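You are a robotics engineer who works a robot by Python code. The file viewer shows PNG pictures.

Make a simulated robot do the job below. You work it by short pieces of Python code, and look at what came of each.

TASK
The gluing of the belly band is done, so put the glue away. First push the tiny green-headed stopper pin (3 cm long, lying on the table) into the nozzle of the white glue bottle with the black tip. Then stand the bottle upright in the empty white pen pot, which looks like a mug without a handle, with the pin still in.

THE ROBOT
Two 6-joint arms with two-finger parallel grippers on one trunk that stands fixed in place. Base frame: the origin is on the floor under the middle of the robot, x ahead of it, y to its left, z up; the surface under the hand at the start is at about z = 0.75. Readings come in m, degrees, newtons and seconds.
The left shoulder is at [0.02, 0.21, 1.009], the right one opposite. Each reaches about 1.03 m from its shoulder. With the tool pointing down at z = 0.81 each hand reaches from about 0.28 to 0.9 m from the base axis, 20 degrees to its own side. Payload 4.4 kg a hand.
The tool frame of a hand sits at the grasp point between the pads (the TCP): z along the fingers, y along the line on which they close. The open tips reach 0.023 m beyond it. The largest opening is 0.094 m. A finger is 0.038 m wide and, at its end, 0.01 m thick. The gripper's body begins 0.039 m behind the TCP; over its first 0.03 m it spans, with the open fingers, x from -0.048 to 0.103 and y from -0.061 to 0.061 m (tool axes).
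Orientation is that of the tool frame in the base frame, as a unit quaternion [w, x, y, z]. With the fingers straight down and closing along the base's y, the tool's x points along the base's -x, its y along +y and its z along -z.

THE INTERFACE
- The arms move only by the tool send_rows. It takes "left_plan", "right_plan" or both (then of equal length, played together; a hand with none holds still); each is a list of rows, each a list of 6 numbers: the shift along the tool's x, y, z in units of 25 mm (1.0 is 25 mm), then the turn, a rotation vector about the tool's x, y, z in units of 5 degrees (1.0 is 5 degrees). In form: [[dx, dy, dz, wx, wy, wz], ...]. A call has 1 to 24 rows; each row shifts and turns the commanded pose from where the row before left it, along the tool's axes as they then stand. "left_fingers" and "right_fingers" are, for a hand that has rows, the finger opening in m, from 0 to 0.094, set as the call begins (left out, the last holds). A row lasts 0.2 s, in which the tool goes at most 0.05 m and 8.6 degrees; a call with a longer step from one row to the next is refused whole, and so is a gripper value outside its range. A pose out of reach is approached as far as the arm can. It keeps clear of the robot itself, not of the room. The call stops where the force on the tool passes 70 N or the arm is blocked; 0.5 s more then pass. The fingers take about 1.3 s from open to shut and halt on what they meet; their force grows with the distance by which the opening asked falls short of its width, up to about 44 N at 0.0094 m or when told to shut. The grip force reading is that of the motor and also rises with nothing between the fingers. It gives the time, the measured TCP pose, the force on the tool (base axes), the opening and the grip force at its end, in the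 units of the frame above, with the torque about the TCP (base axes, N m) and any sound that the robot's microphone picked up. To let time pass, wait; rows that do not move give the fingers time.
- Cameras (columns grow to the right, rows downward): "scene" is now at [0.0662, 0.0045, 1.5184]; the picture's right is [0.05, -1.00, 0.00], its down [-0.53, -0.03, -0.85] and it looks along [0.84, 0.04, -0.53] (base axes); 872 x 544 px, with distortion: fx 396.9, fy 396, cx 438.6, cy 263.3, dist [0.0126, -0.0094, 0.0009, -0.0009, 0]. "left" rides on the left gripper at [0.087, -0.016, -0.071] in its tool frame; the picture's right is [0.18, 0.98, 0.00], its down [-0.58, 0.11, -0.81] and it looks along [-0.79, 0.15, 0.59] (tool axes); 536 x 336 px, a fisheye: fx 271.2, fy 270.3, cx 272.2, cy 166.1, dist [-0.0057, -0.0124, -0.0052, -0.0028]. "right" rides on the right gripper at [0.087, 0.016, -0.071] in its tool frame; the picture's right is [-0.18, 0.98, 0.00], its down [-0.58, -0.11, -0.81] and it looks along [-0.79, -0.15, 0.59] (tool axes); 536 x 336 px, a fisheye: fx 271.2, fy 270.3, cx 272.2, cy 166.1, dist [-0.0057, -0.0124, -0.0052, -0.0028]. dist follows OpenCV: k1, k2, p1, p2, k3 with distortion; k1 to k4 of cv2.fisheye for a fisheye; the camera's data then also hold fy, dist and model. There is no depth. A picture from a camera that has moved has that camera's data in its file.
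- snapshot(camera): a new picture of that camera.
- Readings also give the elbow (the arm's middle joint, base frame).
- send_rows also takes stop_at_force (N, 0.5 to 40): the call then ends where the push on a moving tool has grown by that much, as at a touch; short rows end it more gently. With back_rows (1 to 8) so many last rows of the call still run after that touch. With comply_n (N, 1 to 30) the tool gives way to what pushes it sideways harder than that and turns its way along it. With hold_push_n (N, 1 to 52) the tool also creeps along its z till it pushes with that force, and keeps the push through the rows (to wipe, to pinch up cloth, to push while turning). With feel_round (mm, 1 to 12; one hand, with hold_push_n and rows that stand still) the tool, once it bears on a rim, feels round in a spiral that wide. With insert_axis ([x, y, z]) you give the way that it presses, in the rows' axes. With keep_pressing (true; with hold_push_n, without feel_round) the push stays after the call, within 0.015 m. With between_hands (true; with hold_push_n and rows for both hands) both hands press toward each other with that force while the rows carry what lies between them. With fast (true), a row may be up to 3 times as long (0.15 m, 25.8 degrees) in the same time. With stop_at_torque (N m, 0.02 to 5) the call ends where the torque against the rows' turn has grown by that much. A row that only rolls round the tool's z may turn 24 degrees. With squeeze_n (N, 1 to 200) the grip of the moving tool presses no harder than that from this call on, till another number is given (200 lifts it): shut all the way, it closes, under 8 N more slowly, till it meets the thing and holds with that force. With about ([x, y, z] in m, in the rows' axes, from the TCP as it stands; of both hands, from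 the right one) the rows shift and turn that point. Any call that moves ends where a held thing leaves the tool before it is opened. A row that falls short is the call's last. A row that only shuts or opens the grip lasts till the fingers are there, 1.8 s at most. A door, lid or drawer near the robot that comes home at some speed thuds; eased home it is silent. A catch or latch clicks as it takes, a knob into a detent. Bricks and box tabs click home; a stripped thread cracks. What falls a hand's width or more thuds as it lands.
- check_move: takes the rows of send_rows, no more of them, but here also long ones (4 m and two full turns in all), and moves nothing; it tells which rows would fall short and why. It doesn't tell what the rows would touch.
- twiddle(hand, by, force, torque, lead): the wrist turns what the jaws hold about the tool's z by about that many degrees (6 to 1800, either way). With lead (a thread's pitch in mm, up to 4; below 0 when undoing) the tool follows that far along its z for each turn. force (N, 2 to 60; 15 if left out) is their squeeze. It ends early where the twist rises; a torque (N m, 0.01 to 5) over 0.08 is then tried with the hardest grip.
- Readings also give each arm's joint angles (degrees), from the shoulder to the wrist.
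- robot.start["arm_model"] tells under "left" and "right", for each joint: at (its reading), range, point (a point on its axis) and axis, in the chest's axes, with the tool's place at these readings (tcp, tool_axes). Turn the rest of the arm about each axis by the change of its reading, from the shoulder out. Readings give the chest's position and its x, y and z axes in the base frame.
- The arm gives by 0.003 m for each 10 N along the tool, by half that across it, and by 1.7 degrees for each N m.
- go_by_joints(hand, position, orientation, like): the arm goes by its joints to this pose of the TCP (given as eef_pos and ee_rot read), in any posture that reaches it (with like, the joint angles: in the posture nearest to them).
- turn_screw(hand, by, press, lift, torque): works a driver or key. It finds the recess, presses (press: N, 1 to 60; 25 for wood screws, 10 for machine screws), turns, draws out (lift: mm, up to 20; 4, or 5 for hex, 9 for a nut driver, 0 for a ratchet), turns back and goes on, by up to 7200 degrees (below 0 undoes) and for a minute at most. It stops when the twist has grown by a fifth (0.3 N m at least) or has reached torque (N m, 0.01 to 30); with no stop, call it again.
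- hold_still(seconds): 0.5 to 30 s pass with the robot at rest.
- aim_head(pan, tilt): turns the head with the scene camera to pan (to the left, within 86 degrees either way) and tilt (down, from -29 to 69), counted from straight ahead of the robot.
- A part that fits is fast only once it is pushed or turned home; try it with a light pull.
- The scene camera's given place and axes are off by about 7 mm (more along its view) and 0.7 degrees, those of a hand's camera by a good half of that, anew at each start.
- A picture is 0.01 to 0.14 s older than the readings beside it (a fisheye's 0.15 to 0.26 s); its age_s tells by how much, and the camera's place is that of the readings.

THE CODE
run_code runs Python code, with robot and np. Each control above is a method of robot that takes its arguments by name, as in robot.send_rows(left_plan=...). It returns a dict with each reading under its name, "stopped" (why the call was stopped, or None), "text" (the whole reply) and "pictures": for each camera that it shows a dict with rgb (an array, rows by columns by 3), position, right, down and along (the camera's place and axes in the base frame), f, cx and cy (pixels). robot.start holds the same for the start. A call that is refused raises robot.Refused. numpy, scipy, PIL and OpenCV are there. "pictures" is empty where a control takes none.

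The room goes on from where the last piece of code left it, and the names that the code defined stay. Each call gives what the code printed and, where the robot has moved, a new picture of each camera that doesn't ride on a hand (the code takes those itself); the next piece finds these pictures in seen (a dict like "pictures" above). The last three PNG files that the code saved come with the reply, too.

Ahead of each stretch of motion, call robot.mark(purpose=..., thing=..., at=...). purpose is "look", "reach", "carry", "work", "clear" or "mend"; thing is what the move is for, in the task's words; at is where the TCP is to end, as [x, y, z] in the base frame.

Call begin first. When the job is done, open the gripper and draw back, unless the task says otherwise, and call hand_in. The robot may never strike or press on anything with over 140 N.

Request:
begin()

```text
The code runs in /workdir/runs/start0.
time_s: 0.0
left_eef_pos: [0.6484, 0.3412, 1.14]
left_ee_rot: [0.001, 0.0, 1.0, 0.0]
left_force: [0.0, -0.4, 0.1]
left_moment: [0.01, 0.0, -0.01]
left_opening: 0.0939
left_grasp_force: 0.0
left_joint angles: [-4.4, 27.8, 0.0, 81.6, -20.9, 73.4, 10.9]
left_elbow: [0.2724, 0.3251, 1.3849]
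right_eef_pos: [0.5433, -0.2754, 1.0798]
right_ee_rot: [0.0, 0.0, 1.0, 0.0]
right_force: [-0.3, 0.4, -0.2]
right_moment: [0.01, 0.01, 0.01]
right_opening: 0.094
right_grasp_force: 0.0
right_joint angles: [-9.6, 18.2, 0.0, 110.0, -23.6, 57.6, 23.4]
right_elbow: [0.2037, -0.3273, 1.4251]
chest position: [0.0012, 0.0006, 1.0096]
chest axes: [[1.0, 0.0, 0.0], [0.0, 1.0, 0.0], [0.0, 0.0, 1.0]]
head pan, tilt: [2.7, 32.3]
at 0 s; pictures: scene
```

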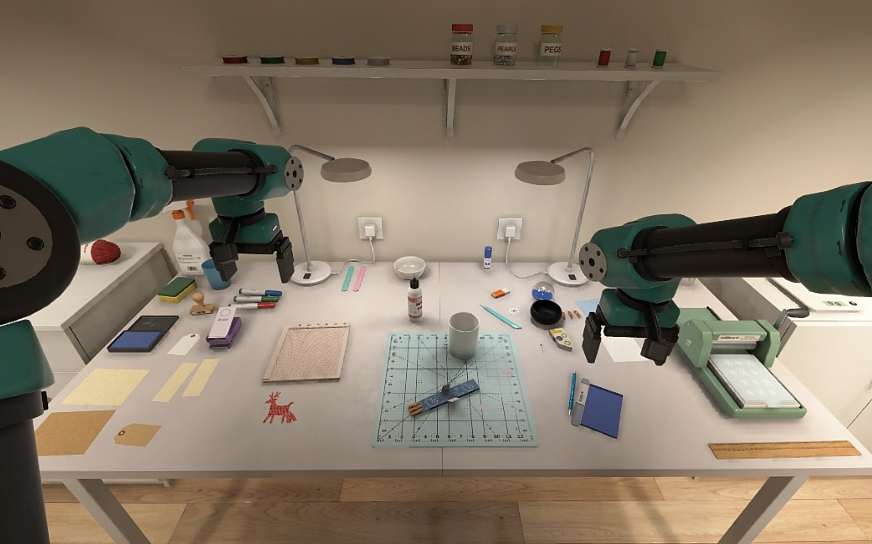

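```python
import cv2, json
from PIL import Image
print(robot.start.keys())
s=robot.start['pictures']['scene']
print({k:v for k,v in s.items() if k!='rgb'})
def crop(p,x0,y0,x1,y1,k,name):
    im=p['rgb'] if isinstance(p,dict) else p
    c=cv2.resize(im[y0:y1,x0:x1],None,fx=k,fy=k,interpolation=cv2.INTER_CUBIC)
    Image.fromarray(c).save(name)
crop(s,380,240,620,400,5,'a.png')
r=robot.snapshot(camera='right'); pr=r['pictures']['right']
l=robot.snapshot(camera='left'); pl=l['pictures']['left']
crop(pr,0,0,536,336,2,'r.png');crop(pl,0,0,536,336,2,'l.png')
print(r['text']); print({k:v for k,v in pr.items() if k!='rgb'})
print(robot.start['arm_model'])
```

```text
dict_keys(['stopped', 'text', 'time_s', 'left_eef_pos', 'left_ee_rot', 'left_force', 'left_moment', 'left_opening', 'left_grasp_force', 'left_joint angles', 'left_elbow', 'right_eef_pos', 'right_ee_rot', 'right_force', 'right_moment', 'right_opening', 'right_grasp_force', 'right_joint angles', 'right_elbow', 'chest position', 'chest axes', 'head pan, tilt', 'pictures', 'arm_model'])
{'position': array([0.0662, 0.0045, 1.5184]), 'right': array([ 0.0475, -0.9989,  0.    ]), 'down': array([-0.5332, -0.0254, -0.8456]), 'along': array([ 0.8446,  0.0402, -0.5339]), 'f': 396.9, 'cx': 438.6, 'cy': 263.3, 'fy': 396.0, 'dist': array([ 0.0126, -0.0094,  0.0009, -0.0009,  0.    ]), 'model': 'radial', 'age_s': 0.033}
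taken
{'position': array([ 0.4568, -0.2604,  1.1517]), 'right': array([1.831e-01, 9.831e-01, 6.000e-04]), 'down': array([ 0.5817, -0.1088,  0.8061]), 'along': array([ 0.7926, -0.1472, -0.5918]), 'f': 271.2, 'cx': 272.2, 'cy': 166.1, 'fy': 270.3, 'dist': array([-0.0057, -0.0124, -0.0052, -0.0028]), 'model': 'fisheye', 'age_s': 0.196}
{'left': {'at': [-4.39, 27.75, 0.0, 81.58, -20.89, 73.37, 10.89], 'range': [[-129.0, 129.0], [-84.0, 118.0], [0.0, 0.0], [2.0, 147.0], [-164.0, 164.0], [-115.0, 115.0], [-172.0, 172.0]], 'point': [[0.02, 0.1484, -0.1677], [0.02, 0.2096, 0.0], [0.0851, 0.2475, 0.1183], [0.2733, 0.3267, 0.3775], [0.3983, 0.3175, 0.3802], [0.6487, 0.3412, 0.3081], [0.6487, 0.3412, 0.2381]], 'axis': [[0.0, 0.3429, 0.9394], [0.0765, 0.9366, -0.3419], [0.0, 0.0, 0.0], [0.0765, 0.9366, -0.3419], [-0.9409, 0.1813, 0.2862], [0.1891, 0.982, -0.0002], [-0.0001, 0.0003, 1.0]], 'slides': [False, False, False, False, False, False, False], 'tcp': [0.6487, 0.3412, 0.1311], 'tool_axes': [[-1.0, 0.0003, -0.0001], [0.0003, 1.0, -0.0003], [0.0001, -0.0003, -1.0]]}, 'right': {'at': [-9.57, 18.25, 0.0, 109.98, -23.62, 57.56, 23.37], 'range': [[-129.0, 129.0], [-84.0, 118.0], [0.0, 0.0], [2.0, 147.0], [-164.0, 164.0], [-115.0, 115.0], [-172.0, 172.0]], 'point': [[0.02, -0.1484, -0.1677], [0.02, -0.2096, 0.0], [0.0633, -0.2484, 0.1277], [0.2028, -0.3285, 0.4157], [0.3196, -0.2959, 0.3838], [0.5428, -0.2764, 0.2487], [0.5428, -0.2764, 0.1787]], 'axis': [[0.0, 0.3429, -0.9394], [-0.1663, 0.9263, 0.3381], [0.0, 0.0, 0.0], [-0.1663, 0.9263, 0.3381], [0.7747, 0.3349, -0.5364], [-0.3968, 0.9179, 0.0], [0.0001, 0.0, -1.0]], 'slides': [False, False, False, False, False, False, False], 'tcp': [0.5428, -0.2764, 0.0717], 'tool_axes': [[-1.0, -0.0001, -0.0001], [-0.0001, 1.0, 0.0], [0.0001, 0.0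, -1.0]]}}
at 0 s; pictures: a.png, r.png, l.png
```

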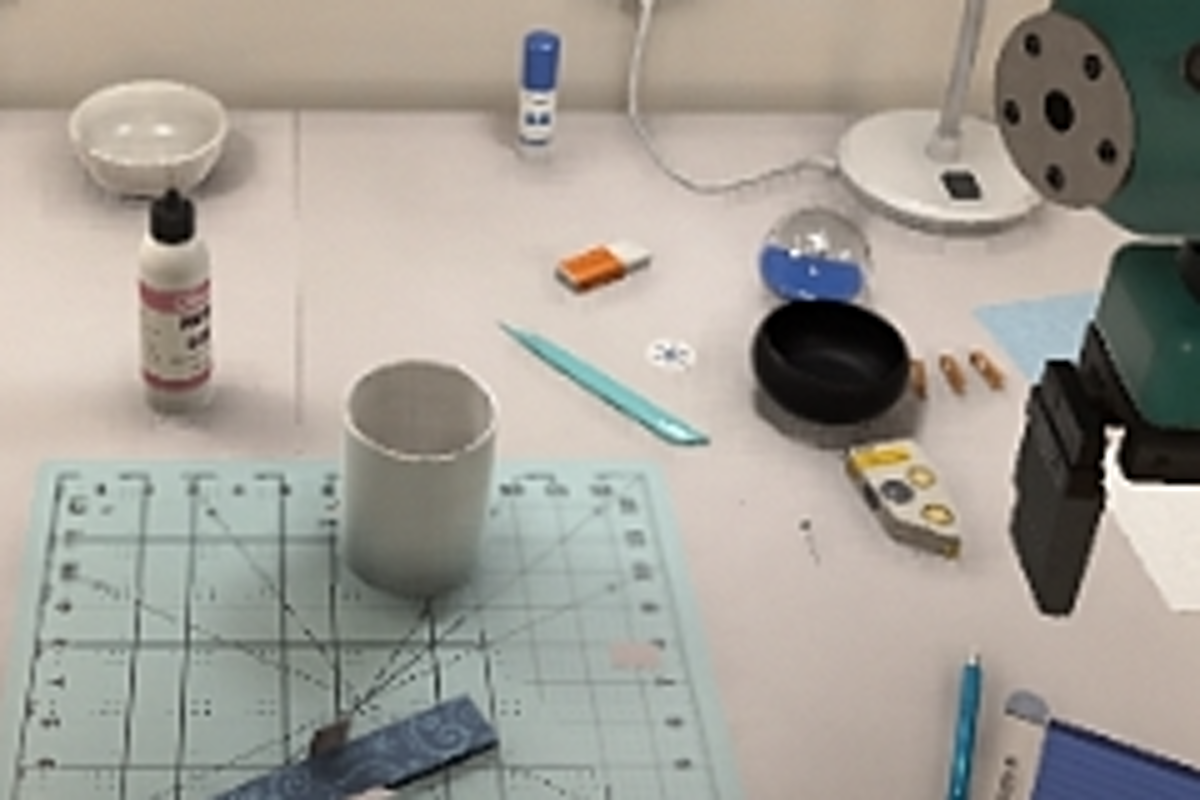

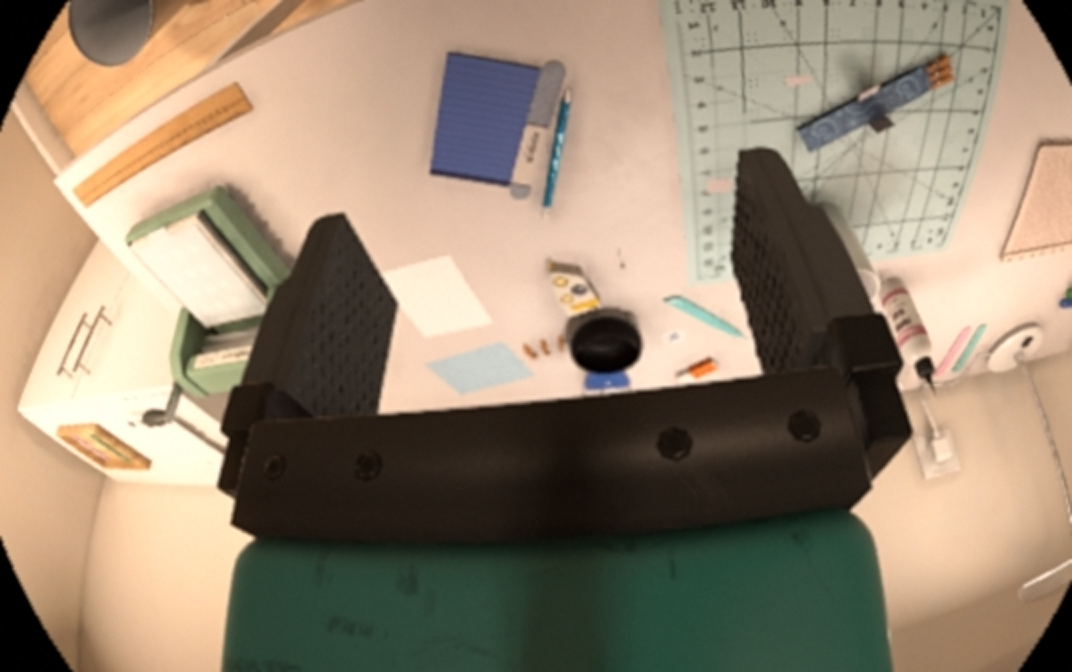

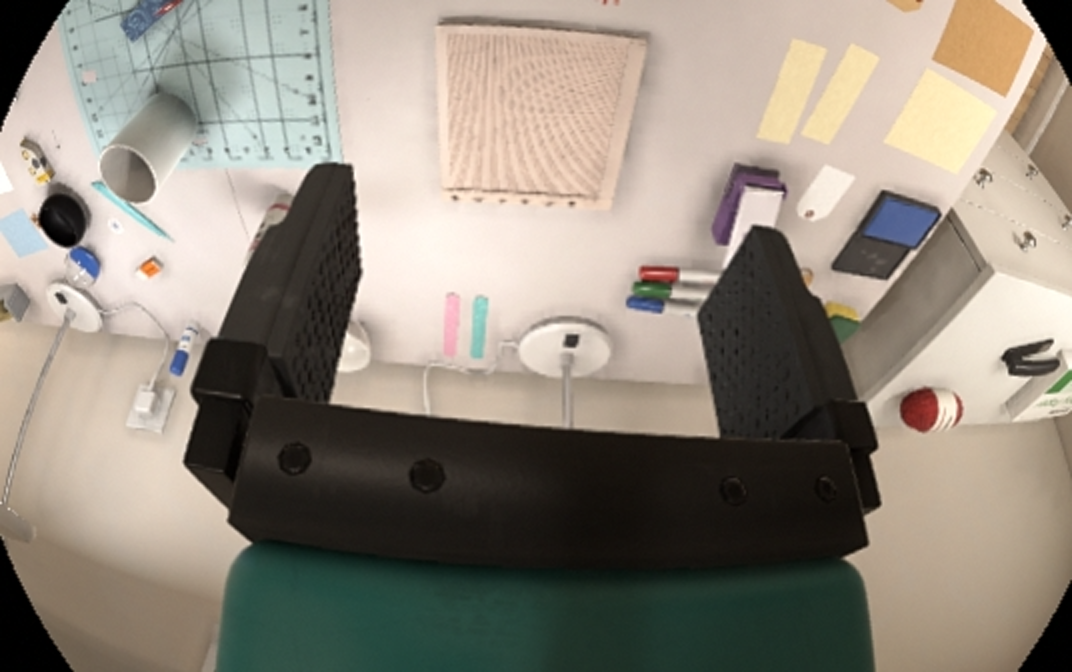

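```python
from scipy.spatial.transform import Rotation as Rot
from scipy.optimize import least_squares
def Kof(p): return np.array([[p['f'],0,p['cx']],[0,p['fy'],p['cy']],[0,0,1.]])
def Rof(p): 
    M=np.stack([p['right'],p['down'],p['along']],1); u,_,vt=np.linalg.svd(M); return u@vt
def ray(p,uv):
    uv=np.array(uv,float).reshape(-1,1,2)
    if p['model']=='fisheye': n=cv2.fisheye.undistortPoints(uv,Kof(p),np.array(p['dist']))
    else: n=cv2.undistortPoints(uv,Kof(p),np.array(p['dist']))
    d=Rof(p)@np.r_[n[0,0],1]; return d/np.linalg.norm(d)
def proj(p,X):
    X=np.array(X,float).reshape(-1,3); c=(X-p['position'])@Rof(p)
    if p['model']=='fisheye': u,_=cv2.fisheye.projectPoints(c.reshape(-1,1,3),np.zeros(3),np.zeros(3),Kof(p),np.array(p['dist']))
    else: u,_=cv2.projectPoints(c.reshape(-1,1,3),np.zeros(3),np.zeros(3),Kof(p),np.array(p['dist']))
    return u.reshape(-1,2).squeeze()
def onz(p,uv,z=0.75):
    d=ray(p,uv); return p['position']+d*(z-p['position'][2])/d[2]
def tri(obs):
    A=np.zeros((3,3));b=np.zeros(3)
    for p,uv in obs:
        d=ray(p,uv);M=np.eye(3)-np.outer(d,d);A+=M;b+=M@p['position']
    X=np.linalg.solve(A,b); return X,[np.round(proj(p,X)-uv,1) for p,uv in obs]
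def zoom(p,c,h,k,name,grid=10):
    im=p['rgb'] if isinstance(p,dict) else p
    x0=int(max(0,round(c[0])-h)); y0=int(max(0,round(c[1])-h)); x1=int(min(im.shape[1],round(c[0])+h)); y1=int(min(im.shape[0],round(c[1])+h))
    o=cv2.resize(im[y0:y1,x0:x1],None,fx=k,fy=k,interpolation=cv2.INTER_CUBIC).copy()
    for x in range((x0+grid-1)//grid*grid,x1,grid):
        X=int((x-x0+.5)*k); cv2.line(o,(X,0),(X,10),(255,0,0),1); cv2.putText(o,str(x),(X-12,22),0,0.4,(255,0,0),1)
    for y in range((y0+grid-1)//grid*grid,y1,grid):
        Y=int((y-y0+.5)*k); cv2.line(o,(0,Y),(10,Y),(255,0,0),1); cv2.putText(o,str(y),(12,Y+4),0,0.4,(255,0,0),1)
    if name: Image.fromarray(o).save(name)
    return o
np.set_printoptions(precision=4,suppress=True)
print(onz(s,(541,345)),onz(s,(543.5,352)),onz(s,(415.5,319)),onz(s,(462,353)))
a=zoom(s,(542,349),25,14,None);b=zoom(pr,(311,130),25,14,None)
Image.fromarray(np.hstack([a,b])).save('a.png')
a=zoom(s,(415,298),35,10,None);b=zoom(pr,(455,172),35,10,None)
Image.fromarray(np.hstack([a,b])).save('b.png')
a=zoom(s,(463,336),35,10,None);b=zoom(pl,(73,73),35,10,None)
Image.fromarray(np.hstack([a,b])).save('c.png')
```

```text
[ 0.8769 -0.237   0.75  ] [ 0.8506 -0.2392  0.75  ] [0.9691 0.116  0.75  ] [ 0.8363 -0.0214  0.75  ]
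at 0 s; pictures: a.png, b.png, c.png
```

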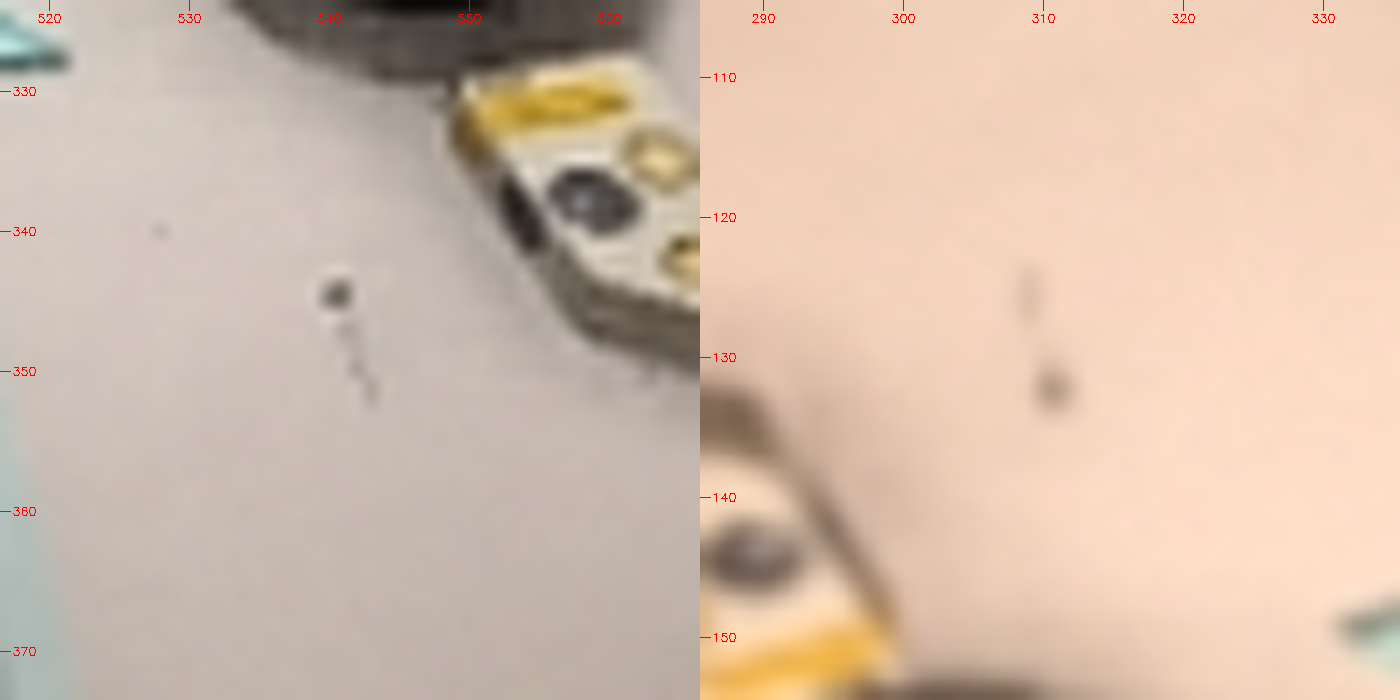

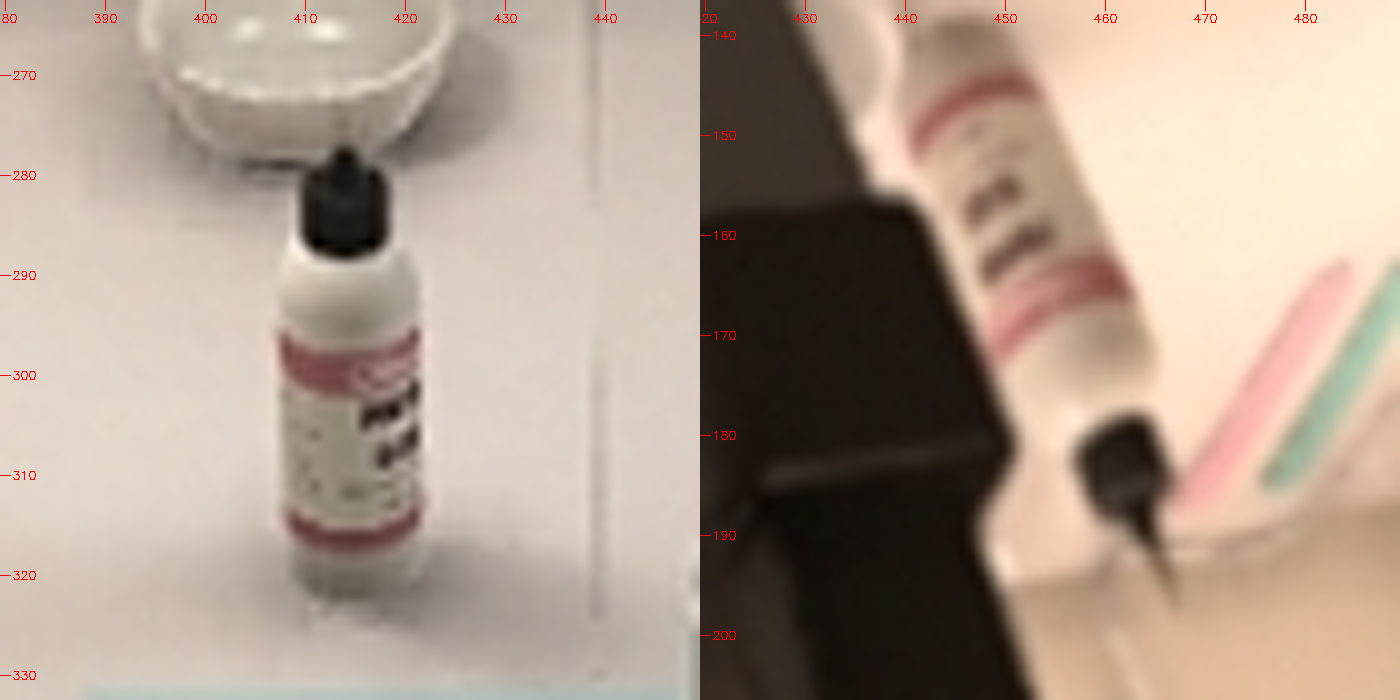

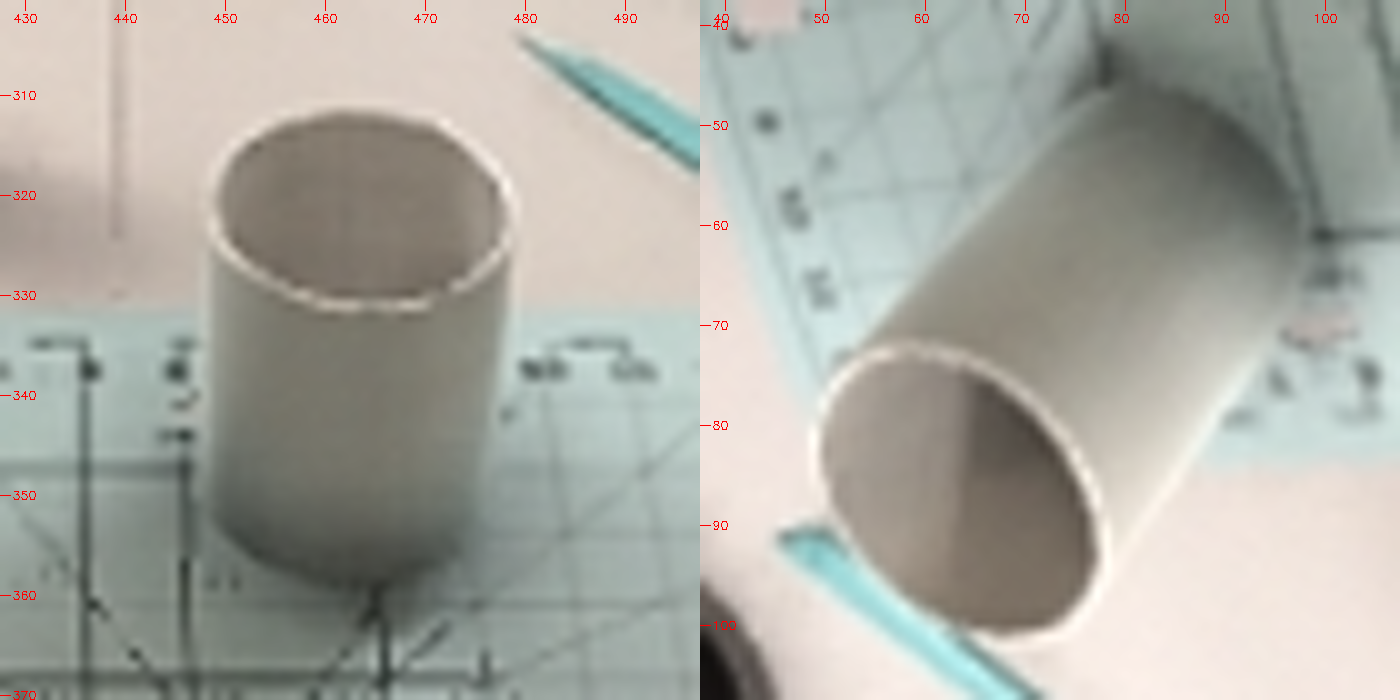

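```python
print('head',tri([(s,(540.5,344.5)),(pr,(310.7,132.3))]), onz(s,(540.5,344.5),.752), onz(pr,(310.7,132.3),.752))
print('tip',tri([(s,(543.2,352.3)),(pr,(308.8,123.5))]), onz(s,(543.2,352.3)), onz(pr,(308.8,123.5)))
print('cap',tri([(s,(414,283.3)),(pr,(461.8,183.3))]))
print('noz',tri([(s,(413.6,273)),(pr,(467.3,197))]))
print('pot',tri([(s,(463.5,321.3)),(pl,(63.5,86.5))]))
print('bot base', onz(s,(415,318.3)))
print('pot base', onz(s,(462,350),.752))
for X in ([0.87,-0.235,0.752],[0.845,-0.238,0.75],[0.97,.115,.86]): print(proj(pl,X))
a=zoom(pl,(28,72),25,14,'a.png')
crop(s,280,130,640,360,4,'b.png')
```

```text
head (array([ 0.9454, -0.2551,  0.6919]), [array([ 0. , -1.2]), array([-0.1, -1.4])]) [ 0.8767 -0.2354  0.752 ] [ 0.8862 -0.2559  0.752 ]
tip (array([ 0.9145, -0.2574,  0.6913]), [array([-0.1, -1.3]), array([-0.2, -1.5])]) [ 0.8494 -0.2382  0.75  ] [ 0.8607 -0.2577  0.75  ]
cap (array([1.0099, 0.1203, 0.8541]), [array([ 0.3, -1. ]), array([ 0.2, -1.1])])
noz (array([1.0045, 0.119 , 0.8955]), [array([ 0.5, -1.5]), array([ 0.3, -1.8])])
pot (array([ 0.8475, -0.0229,  0.8558]), [array([ 0.4, -1.5]), array([ 0.7, -2. ])])
bot base [0.9722 0.1178 0.75  ]
pot base [ 0.8454 -0.0214  0.752 ]
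[30.1134 67.4204]
[27.4652 59.437 ]
[133.9116 133.8262]
at 0 s; pictures: a.png, b.png
```

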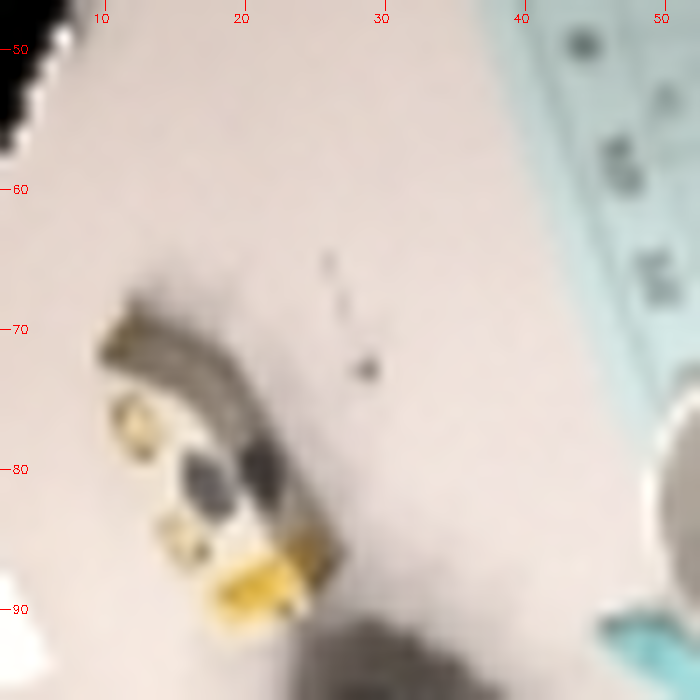

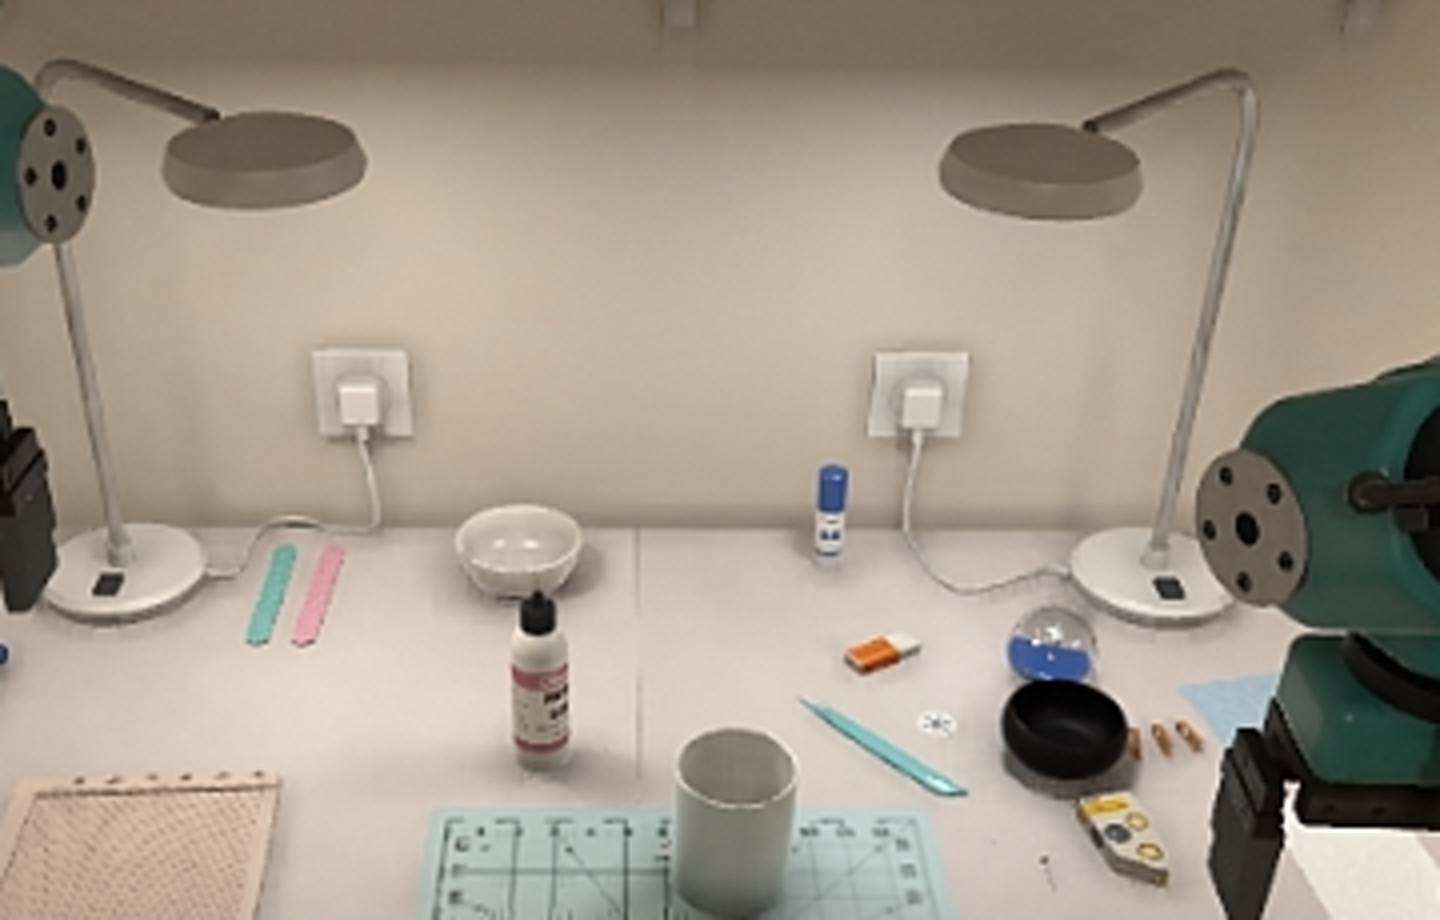

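```python
def avgsnap(cam,n=6):
    ps=[robot.snapshot(camera=cam)['pictures'][cam] for _ in range(n)]
    p=dict(ps[-1]); p['f32']=np.mean([q['rgb'].astype(np.float32) for q in ps],0); p['rgb']=np.clip(p['f32']+.5,0,255).astype(np.uint8)
    p['sd']=float(np.std([q['rgb'].astype(np.float32) for q in ps],0).mean())
    return p
pr0=avgsnap('right');pl0=avgsnap('left');s0=avgsnap('scene')
print(pr0['sd'],pl0['sd'],s0['sd'])
def gam(p,g=0.5): return (255*(p['rgb']/255.)**g).astype(np.uint8)
a=zoom(gam(pr0),(170,150),60,6,None);b=zoom(gam(pr0),(390,125),60,6,None)
Image.fromarray(np.hstack([a,b])).save('a.png')
a=zoom(gam(pl0),(155,135),60,6,None);b=zoom(gam(pl0),(385,160),60,6,None)
Image.fromarray(np.hstack([a,b])).save('b.png')
a=zoom(gam(s0),(250,240),55,6,None);b=zoom(gam(s0),(630,320),55,6,None)
Image.fromarray(np.hstack([a,b])).save('c.png')
```

```text
4.5353546142578125 6.47096586227417 0.6626228094100952
at 0 s; pictures: a.png, b.png, c.png
```

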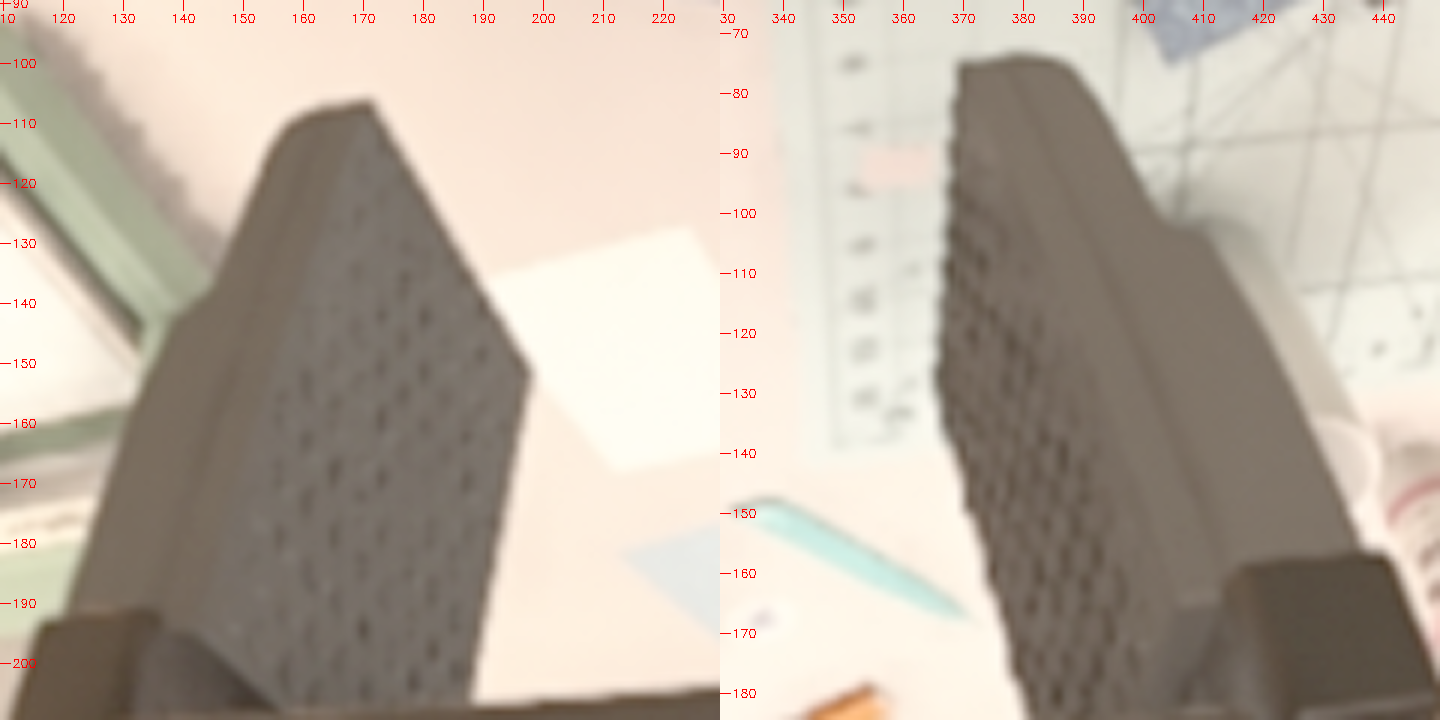

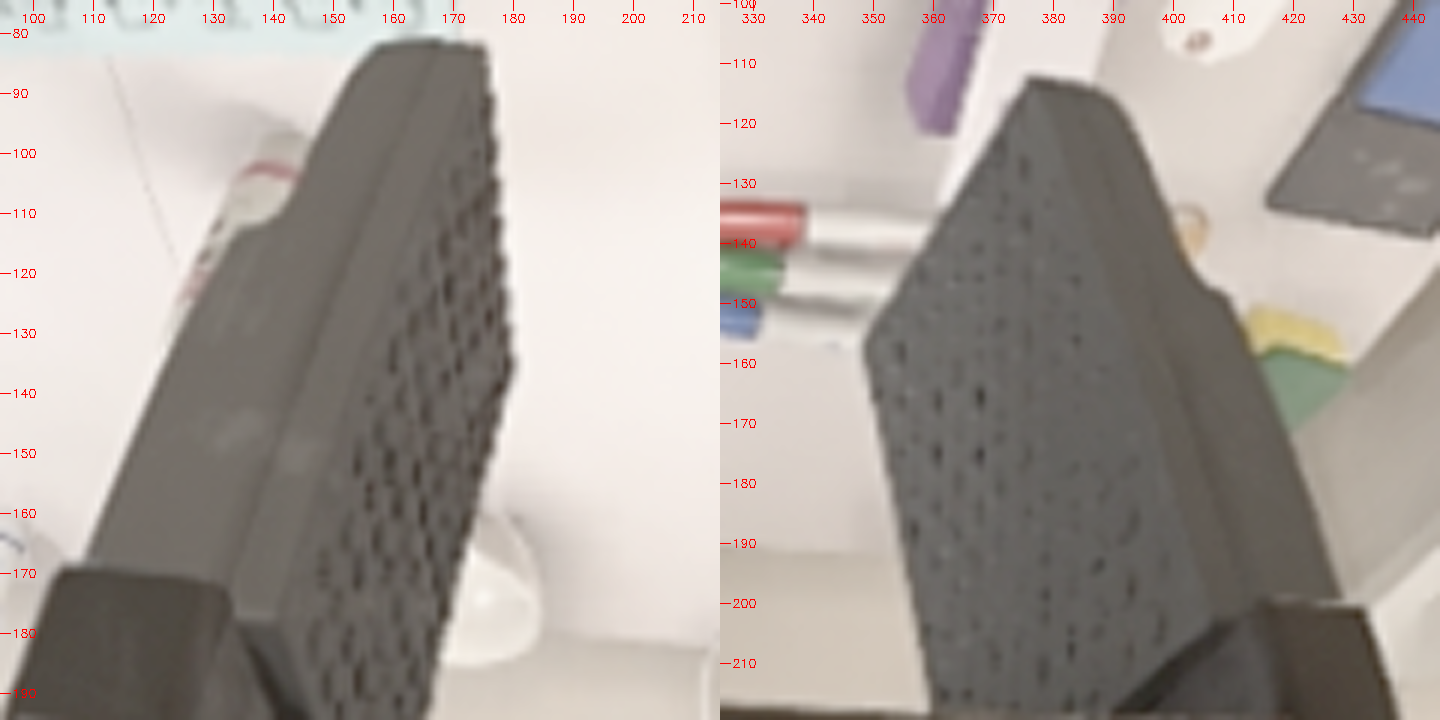

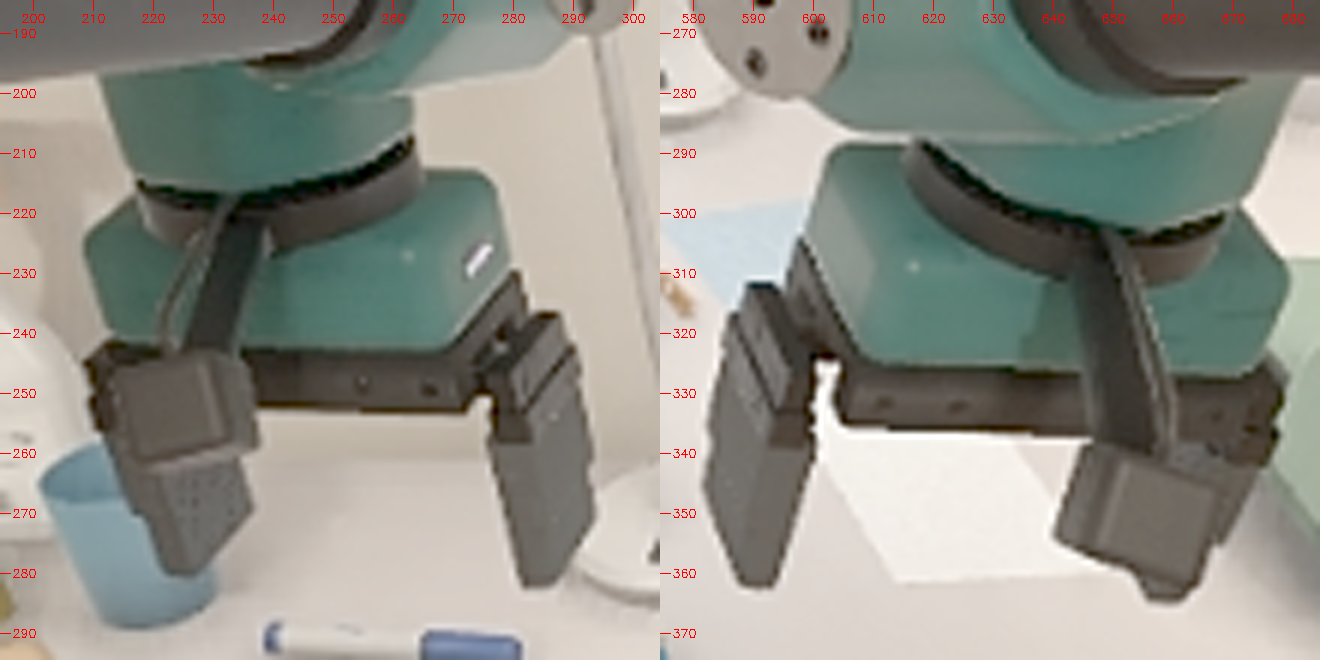

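```python
def q2R(q): return Rot.from_quat([q[1],q[2],q[3],q[0]]).as_matrix()
def R2q(R): q=Rot.from_matrix(R).as_quat(); return [q[3],q[0],q[1],q[2]]
def pose(r,h): return np.array(r[h+'_eef_pos'],float),q2R(r[h+'_ee_rot'])
st=robot.start
print(r.keys())
camT={}
for h,p in (('right',pr0),('left',pl0)):
    P,R=pose(st,h); camT[h]=(R.T@(p['position']-P),R.T@Rof(p)); print(h,camT[h])
def mkcam(p,pos,R): 
    q=dict(p); q['position']=np.array(pos); q['right'],q['down'],q['along']=R[:,0],R[:,1],R[:,2]; return q
corn=np.array([[.019,-.047,.023],[-.019,-.047,.023],[.019,.047,.023],[-.019,.047,.023]])
cobs={'right':np.array([[171.5,105.7],[198.3,152],[369,74.8],[365,128.5]]),'left':np.array([[175.5,82],[180.5,135.5],[375.7,112],[348,157]])}
for h,p in (('right',pr0),('left',pl0)):
    c=mkcam(p,*camT[h]); print(h,proj(c,corn)-cobs[h])
    for uv,y in zip(cobs[h],corn[:,1]):
        d=ray(c,uv); print(c['position']+d*(y-c['position'][1])/d[1])
def ortho(p,x0,x1,y0,y1,z=0.75,res=0.001):
    xs=np.arange(x1,x0,-res);ys=np.arange(y1,y0,-res)
    X,Y=np.meshgrid(xs,ys,indexing='ij'); uv=proj(p,np.stack([X,Y,np.full_like(X,z)],-1).reshape(-1,3)).reshape(X.shape+(2,)).astype(np.float32)
    return cv2.remap(p['rgb'],uv[...,0],uv[...,1],cv2.INTER_CUBIC)
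for n,p in (('a',s0),('b',pr0),('c',pl0)): Image.fromarray(ortho(p,0.5,1.25,-0.6,0.7)).save(n+'.png')
```

```text
dict_keys(['stopped', 'text', 'taken', 'pictures'])
right (array([ 0.0865,  0.015 , -0.0719]), array([[-0.1831, -0.5817, -0.7925],
       [ 0.9831, -0.1088, -0.1472],
       [-0.0006, -0.8061,  0.5918]]))
left (array([ 0.0878, -0.0172, -0.0701]), array([[ 0.1844, -0.5836, -0.7908],
       [ 0.9829,  0.1066,  0.1504],
       [-0.0035, -0.805 ,  0.5933]]))
right [[-2.5933 -4.1155]
 [-0.0349 -0.7185]
 [ 5.7323 -3.789 ]
 [ 3.9655  2.2036]]
[ 0.0161 -0.047   0.0232]
[-0.0192 -0.047   0.0226]
[0.0112 0.047  0.0311]
[-0.0252  0.047   0.0305]
left [[-3.0972 -5.2188]
 [-2.6607  0.4614]
 [ 2.5153 -4.8507]
 [ 0.3305 -1.0665]]
[ 0.0131 -0.047   0.0271]
[-0.0241 -0.047   0.0279]
[0.016  0.047  0.0227]
[-0.0196  0.047   0.0227]
at 0 s; pictures: a.png, b.png, c.png
```

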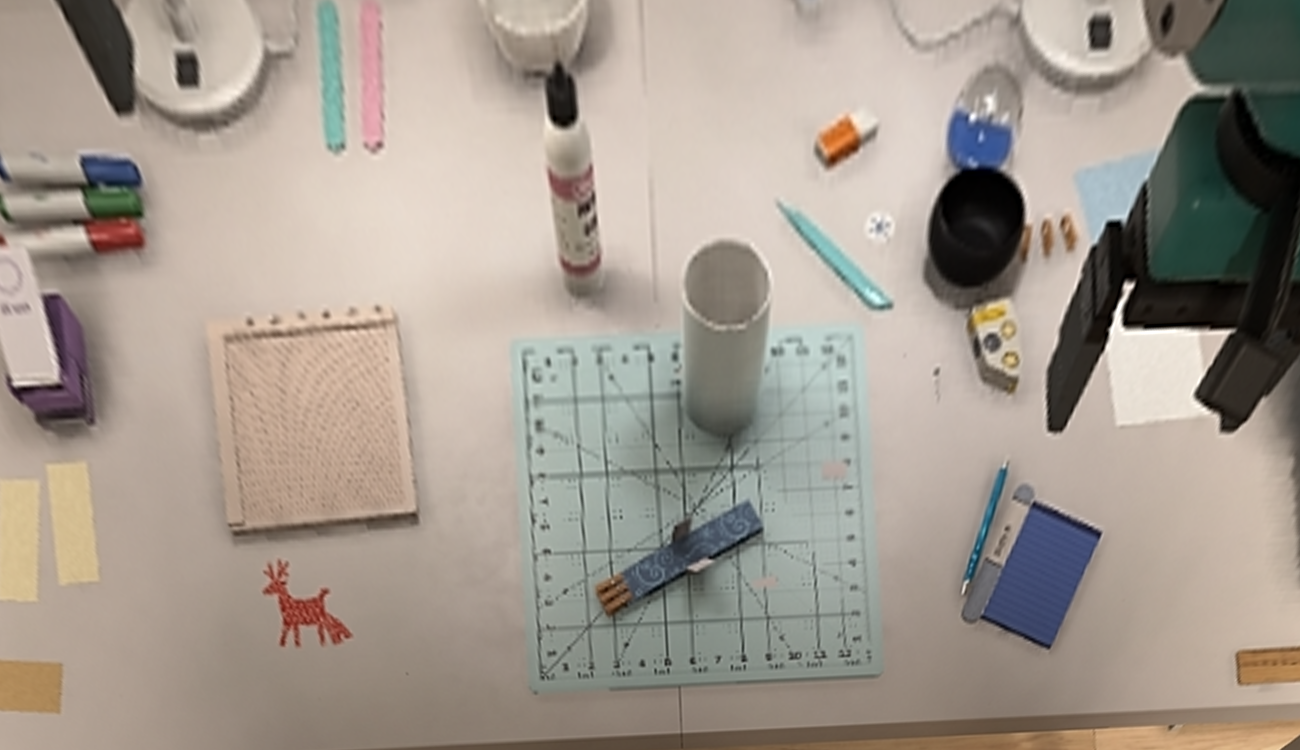

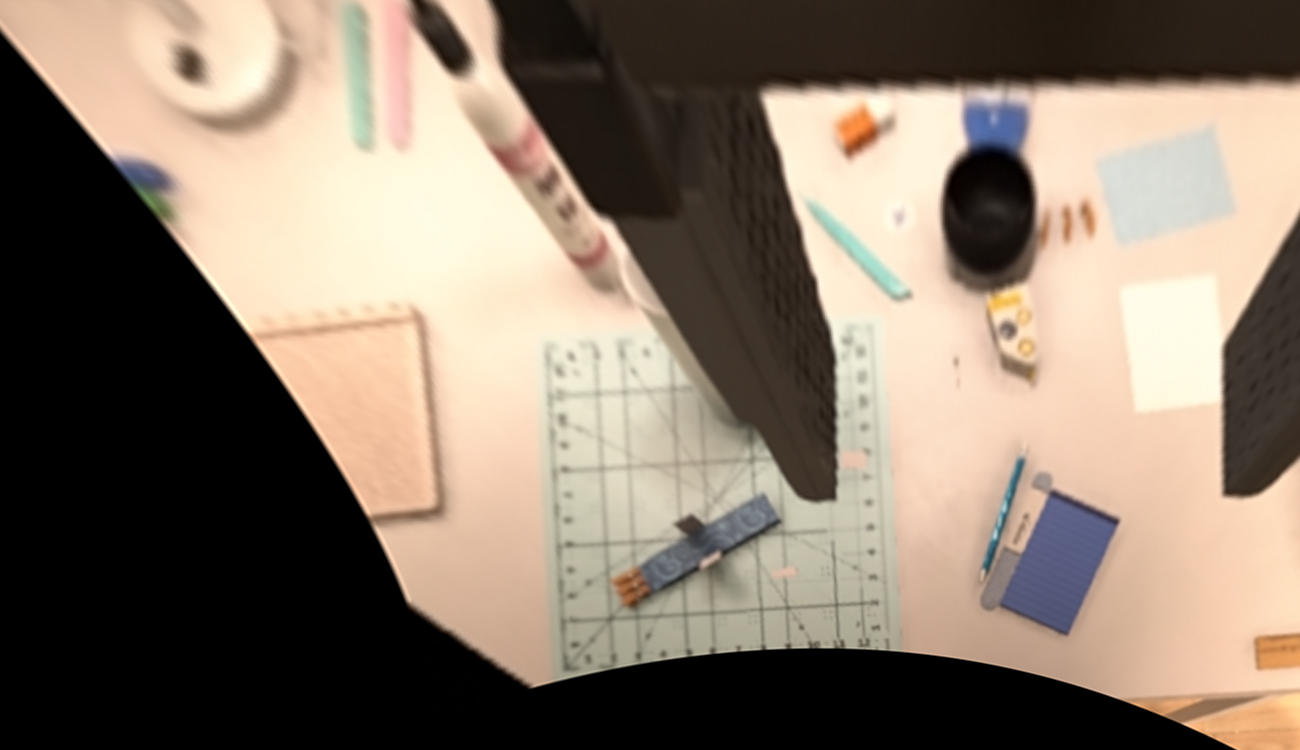

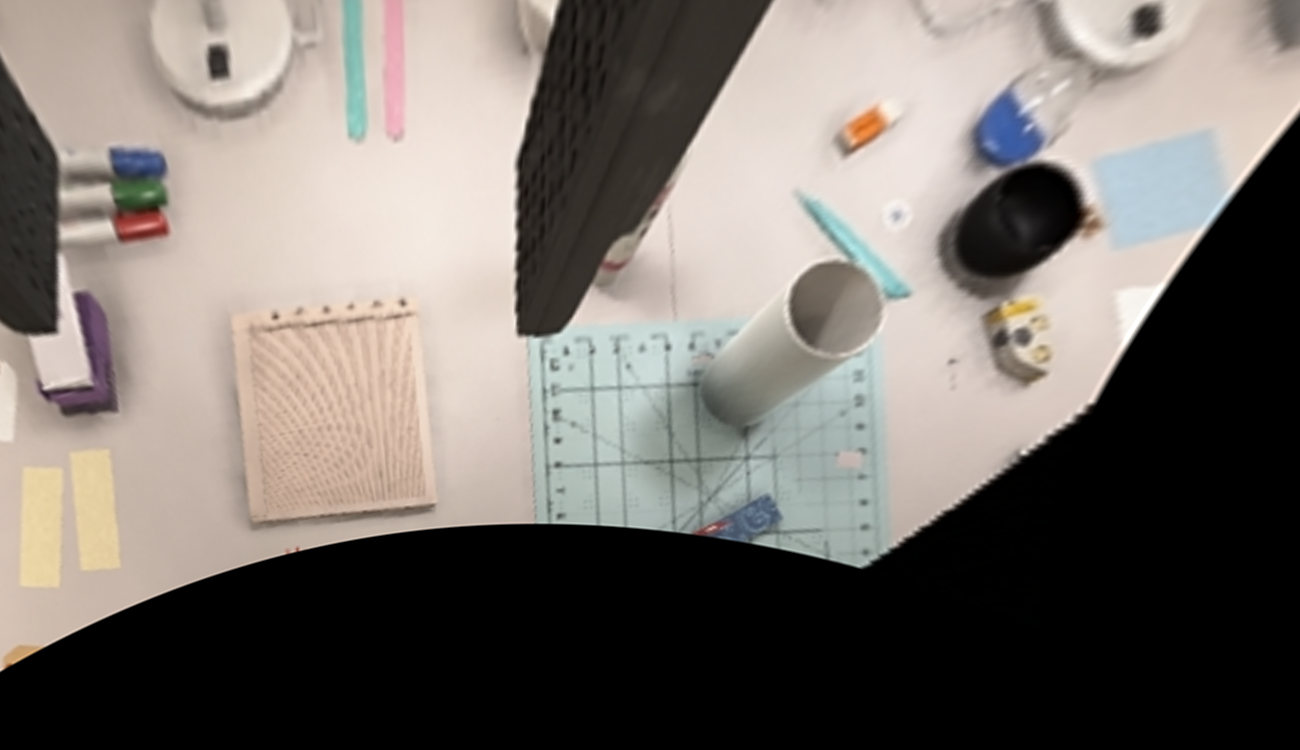

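```python
def o2X(c): return np.array([1.25-c[1]*.001,0.7-c[0]*.001,0.75])
cams={'s':s0,'r':pr0,'l':pl0}
O={k:cv2.cvtColor(ortho(p,0.5,1.25,-0.6,0.7),cv2.COLOR_RGB2GRAY).astype(np.float32) for k,p in cams.items()}
F=[({'s':(879,227),'r':(899,216),'l':(897,214)},.0005),
({'s':(835,470),'r':(852,460),'l':(849,460)},.002),
({'s':(765,583),'r':(784,573)},.002),
({'s':(336,151),'r':(363,150),'l':(357,140)},.001),
({'s':(373,151),'r':(401,151),'l':(395,139)},.001),
({'s':(511,339),'r':(541,338)},.002),
({'s':(863,324),'r':(882,316)},.002),
({'r':(1097,157),'l':(1094,158),'s':(1075,171)},0),
({'r':(1214,125),'l':(1215,129)},0),({'r':(1120,245),'l':(1114,248)},0),
({'s':(1116,425),'r':(1137,411)},0),({'r':(1120,284),'l':(1116,289)},0),
({'s':(87,462),'l':(108,449)},0),({'s':(99,582),'l':(120,568)},0),({'s':(38,600),'l':(59,587)},0),
({'s':(418,522),'r':(441,514),'l':(437,507)},0),({'s':(232,533),'l':(251,523)},0),
({'s':(1237,684),'r':(1257,669)},0),({'s':(1048,647),'r':(1068,634)},0),
({'s':(778,200),'r':(803,194),'l':(796,189)},.003),({'s':(611,377),'l':(629,367)},.002)]
FO=[({k:proj(cams[k],o2X(c)) for k,c in f.items()},h) for f,h in F]
FO.append(({'s':(540.5,344.5),'r':(310.7,132.3),'l':(28.7,72.9)},.002))
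PRs={h:pose(st,h) for h in('left','right')}
nomT={'right':(np.array([.087,.016,-.071]),camT['right'][1]),'left':(np.array([.087,-.016,-.071]),np.diag([1,-1,1])@camT['right'][1]@np.diag([-1,1,1]))}
def handcam(h,p,P,R,x): return mkcam(p,P+R@(nomT[h][0]+x[:3]),R@Rot.from_rotvec(x[3:6]).as_matrix()@nomT[h][1])
def build(x):
    return {'s':mkcam(s0,s0['position']+x[:3],Rot.from_rotvec(x[3:6]).as_matrix()@Rof(s0)),
     'r':handcam('right',pr0,*PRs['right'],x[6:12]),'l':handcam('left',pl0,*PRs['left'],x[12:18])}
def res(x):
    C=build(x);o=[x[:3]/.006,x[3:6]/.009,x[6:9]/.003,x[9:12]/.005,x[12:15]/.003,x[15:18]/.005,[x[18]/.005],x[19:22]/np.array([.002,.001,.001])]
    for i,(f,h) in enumerate(FO):
        X=np.r_[x[22+2*i:24+2*i],.75+x[18]+h]
        for k,uv in f.items(): o.append((proj(C[k],X)-uv)/.6)
    cc=corn+np.sign(corn)*x[19:22]
    for h,p,xx in(('right',pr0,x[6:12]),('left',pl0,x[12:18])):
        o.append(((proj(handcam(h,p,np.zeros(3),np.eye(3),xx),cc)-cobs[h])/.7).ravel())
    return np.concatenate(o)
x0=np.r_[np.zeros(22),np.concatenate([onz(cams[list(f)[0]],f[list(f)[0]])[:2] for f,h in FO])]
sol=least_squares(res,x0,x_scale=.001,loss='soft_l1'); x=sol.x
sd=np.sqrt(np.diag(np.linalg.inv(sol.jac.T@sol.jac)))
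print(x[:18].reshape(3,6),x[18:22],'\n',sd[:22],np.sqrt(np.mean(sol.fun**2)))
C0=build(x); cal={'right':x[6:12].copy(),'left':x[12:18].copy()}; calS=x[:6].copy(); zt=.75+x[18]
print('head',x[-2:],'tip',[onz(C0[k],uv,zt) for k,uv in (('s',(543.2,352.3)),('r',(308.8,123.5)),('l',(25.8,64.5)))])
print('cap',tri([(C0['s'],(414,283.3)),(C0['r'],(461.8,183.3))]))
print('noz',tri([(C0['s'],(413.6,273)),(C0['r'],(467.3,197))]))
print('pot',tri([(C0['s'],(463.5,321.3)),(C0['l'],(63.5,86.5))]))
print('bot base', onz(C0['s'],(415,318.3),zt),'pot base', onz(C0['s'],(462,350),zt+.002))
AM=st['arm_model']; CH=np.array([0,0,1.009])
def fk(h,q,pts=False):
    m=AM[h];R=np.eye(3);t=np.zeros(3);ps=[]
    for i in range(7):
        p=np.array(m['point'][i]); ps.append(R@p+t+CH)
        if i==2: continue
        a=np.array(m['axis'][i]);Ri=Rot.from_rotvec(a/np.linalg.norm(a)*np.radians(q[i]-m['at'][i])).as_matrix()
        t=t+R@(p-Ri@p);R=R@Ri
    P=R@np.array(m['tcp'])+t+CH;Rt=R@np.array(m['tool_axes']).T
    return (P,Rt,ps) if pts else (P,Rt)
def ik(h,P,R,q0):
    idx=[0,1,3,4,5,6]
    def f(v):
        q=np.zeros(7);q[idx]=v;p,r_=fk(h,q);return np.r_[(p-P)*1000,np.degrees(Rot.from_matrix(r_@R.T).as_rotvec())*3]
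    so=least_squares(f,np.array(q0,float)[idx]);q=np.zeros(7);q[idx]=so.x;return q,np.linalg.norm(so.fun)
def ori(head,pitch,camtop=False):
    a,b=np.radians([head,pitch]);z=np.array([np.cos(a)*np.cos(b),np.sin(a)*np.cos(b),-np.sin(b)]);y=np.array([-np.sin(a),np.cos(a),0])
    if camtop:y=-y
    return np.stack([np.cross(y,z),y,z],1)
H=np.r_[x[-2:],zt+.002]
for al in (8,10,12,14,16,20):
    R=ori(4,90-al);P=H-R@np.array([.0145,0,.0215]);print(al,P,ik('right',P,R,st['right_joint angles']))
```

```text
[[ 0.0095 -0.0051 -0.0038 -0.0104 -0.004  -0.0069]
 [ 0.0017  0.0004 -0.0023 -0.0041 -0.0027  0.006 ]
 [ 0.0024 -0.0018  0.0009 -0.0003  0.0019 -0.0042]] [-0.0005 -0.0013 -0.0006 -0.    ] 
 [0.0037 0.0046 0.0032 0.0033 0.0042 0.003  0.0014 0.0006 0.0016 0.0028
 0.0034 0.0027 0.0015 0.0005 0.0016 0.0022 0.0038 0.0028 0.0027 0.0004
 0.0007 0.0009] 0.5811395535678686
head [ 0.8893 -0.255 ] tip [array([ 0.8626, -0.2575,  0.7495]), array([ 0.8625, -0.2571,  0.7495]), array([ 0.8622, -0.257 ,  0.7495])]
cap (array([0.9827, 0.0985, 0.8769]), [array([-0.1,  0.2]), array([-0. ,  0.2])])
noz (array([0.9791, 0.098 , 0.9154]), [array([ 0.1, -0.3]), array([ 0.1, -0.3])])
pot (array([ 0.8624, -0.0395,  0.8464]), [array([-0.1,  0.4]), array([-0.2,  0.5])])
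bot base [0.9844 0.0983 0.7495] pot base [ 0.8578 -0.0398  0.7515]
8 [ 0.9006 -0.2542  0.7749] (array([ -0.203 ,  87.6188,   0.    ,  15.3904, -21.0356,  68.063 ,
         0.8886]), np.float64(7.805358642039255))
10 [ 0.8998 -0.2542  0.7752] (array([ -0.1338,  87.6118,   0.    ,  15.3585, -20.807 ,  67.1859,
         0.7329]), np.float64(3.0297528486181147))
12 [ 0.899  -0.2543  0.7756] (array([ -0.0416,  83.6895,   0.    ,  24.3622, -21.5731,  61.1154,
         2.636 ]), np.float64(7.495517782903558e-11))
14 [ 0.8982 -0.2543  0.7759] (array([  0.0555,  80.0891,   0.    ,  32.8602, -22.8736,  54.5504,
         4.806 ]), np.float64(1.7204033663153532e-09))
16 [ 0.8973 -0.2544  0.7762] (array([  0.1606,  77.781 ,   0.    ,  38.4849, -24.1329,  49.4801,
         6.5271]), np.float64(2.723246720063916e-11))
20 [ 0.8956 -0.2545  0.7767] (array([  0.417 ,  74.454 ,   0.    ,  47.021 , -27.1138,  40.7239,
         9.9955]), np.float64(9.034735936899252e-13))
at 0 s; pictures: none, as the robot has not moved
```

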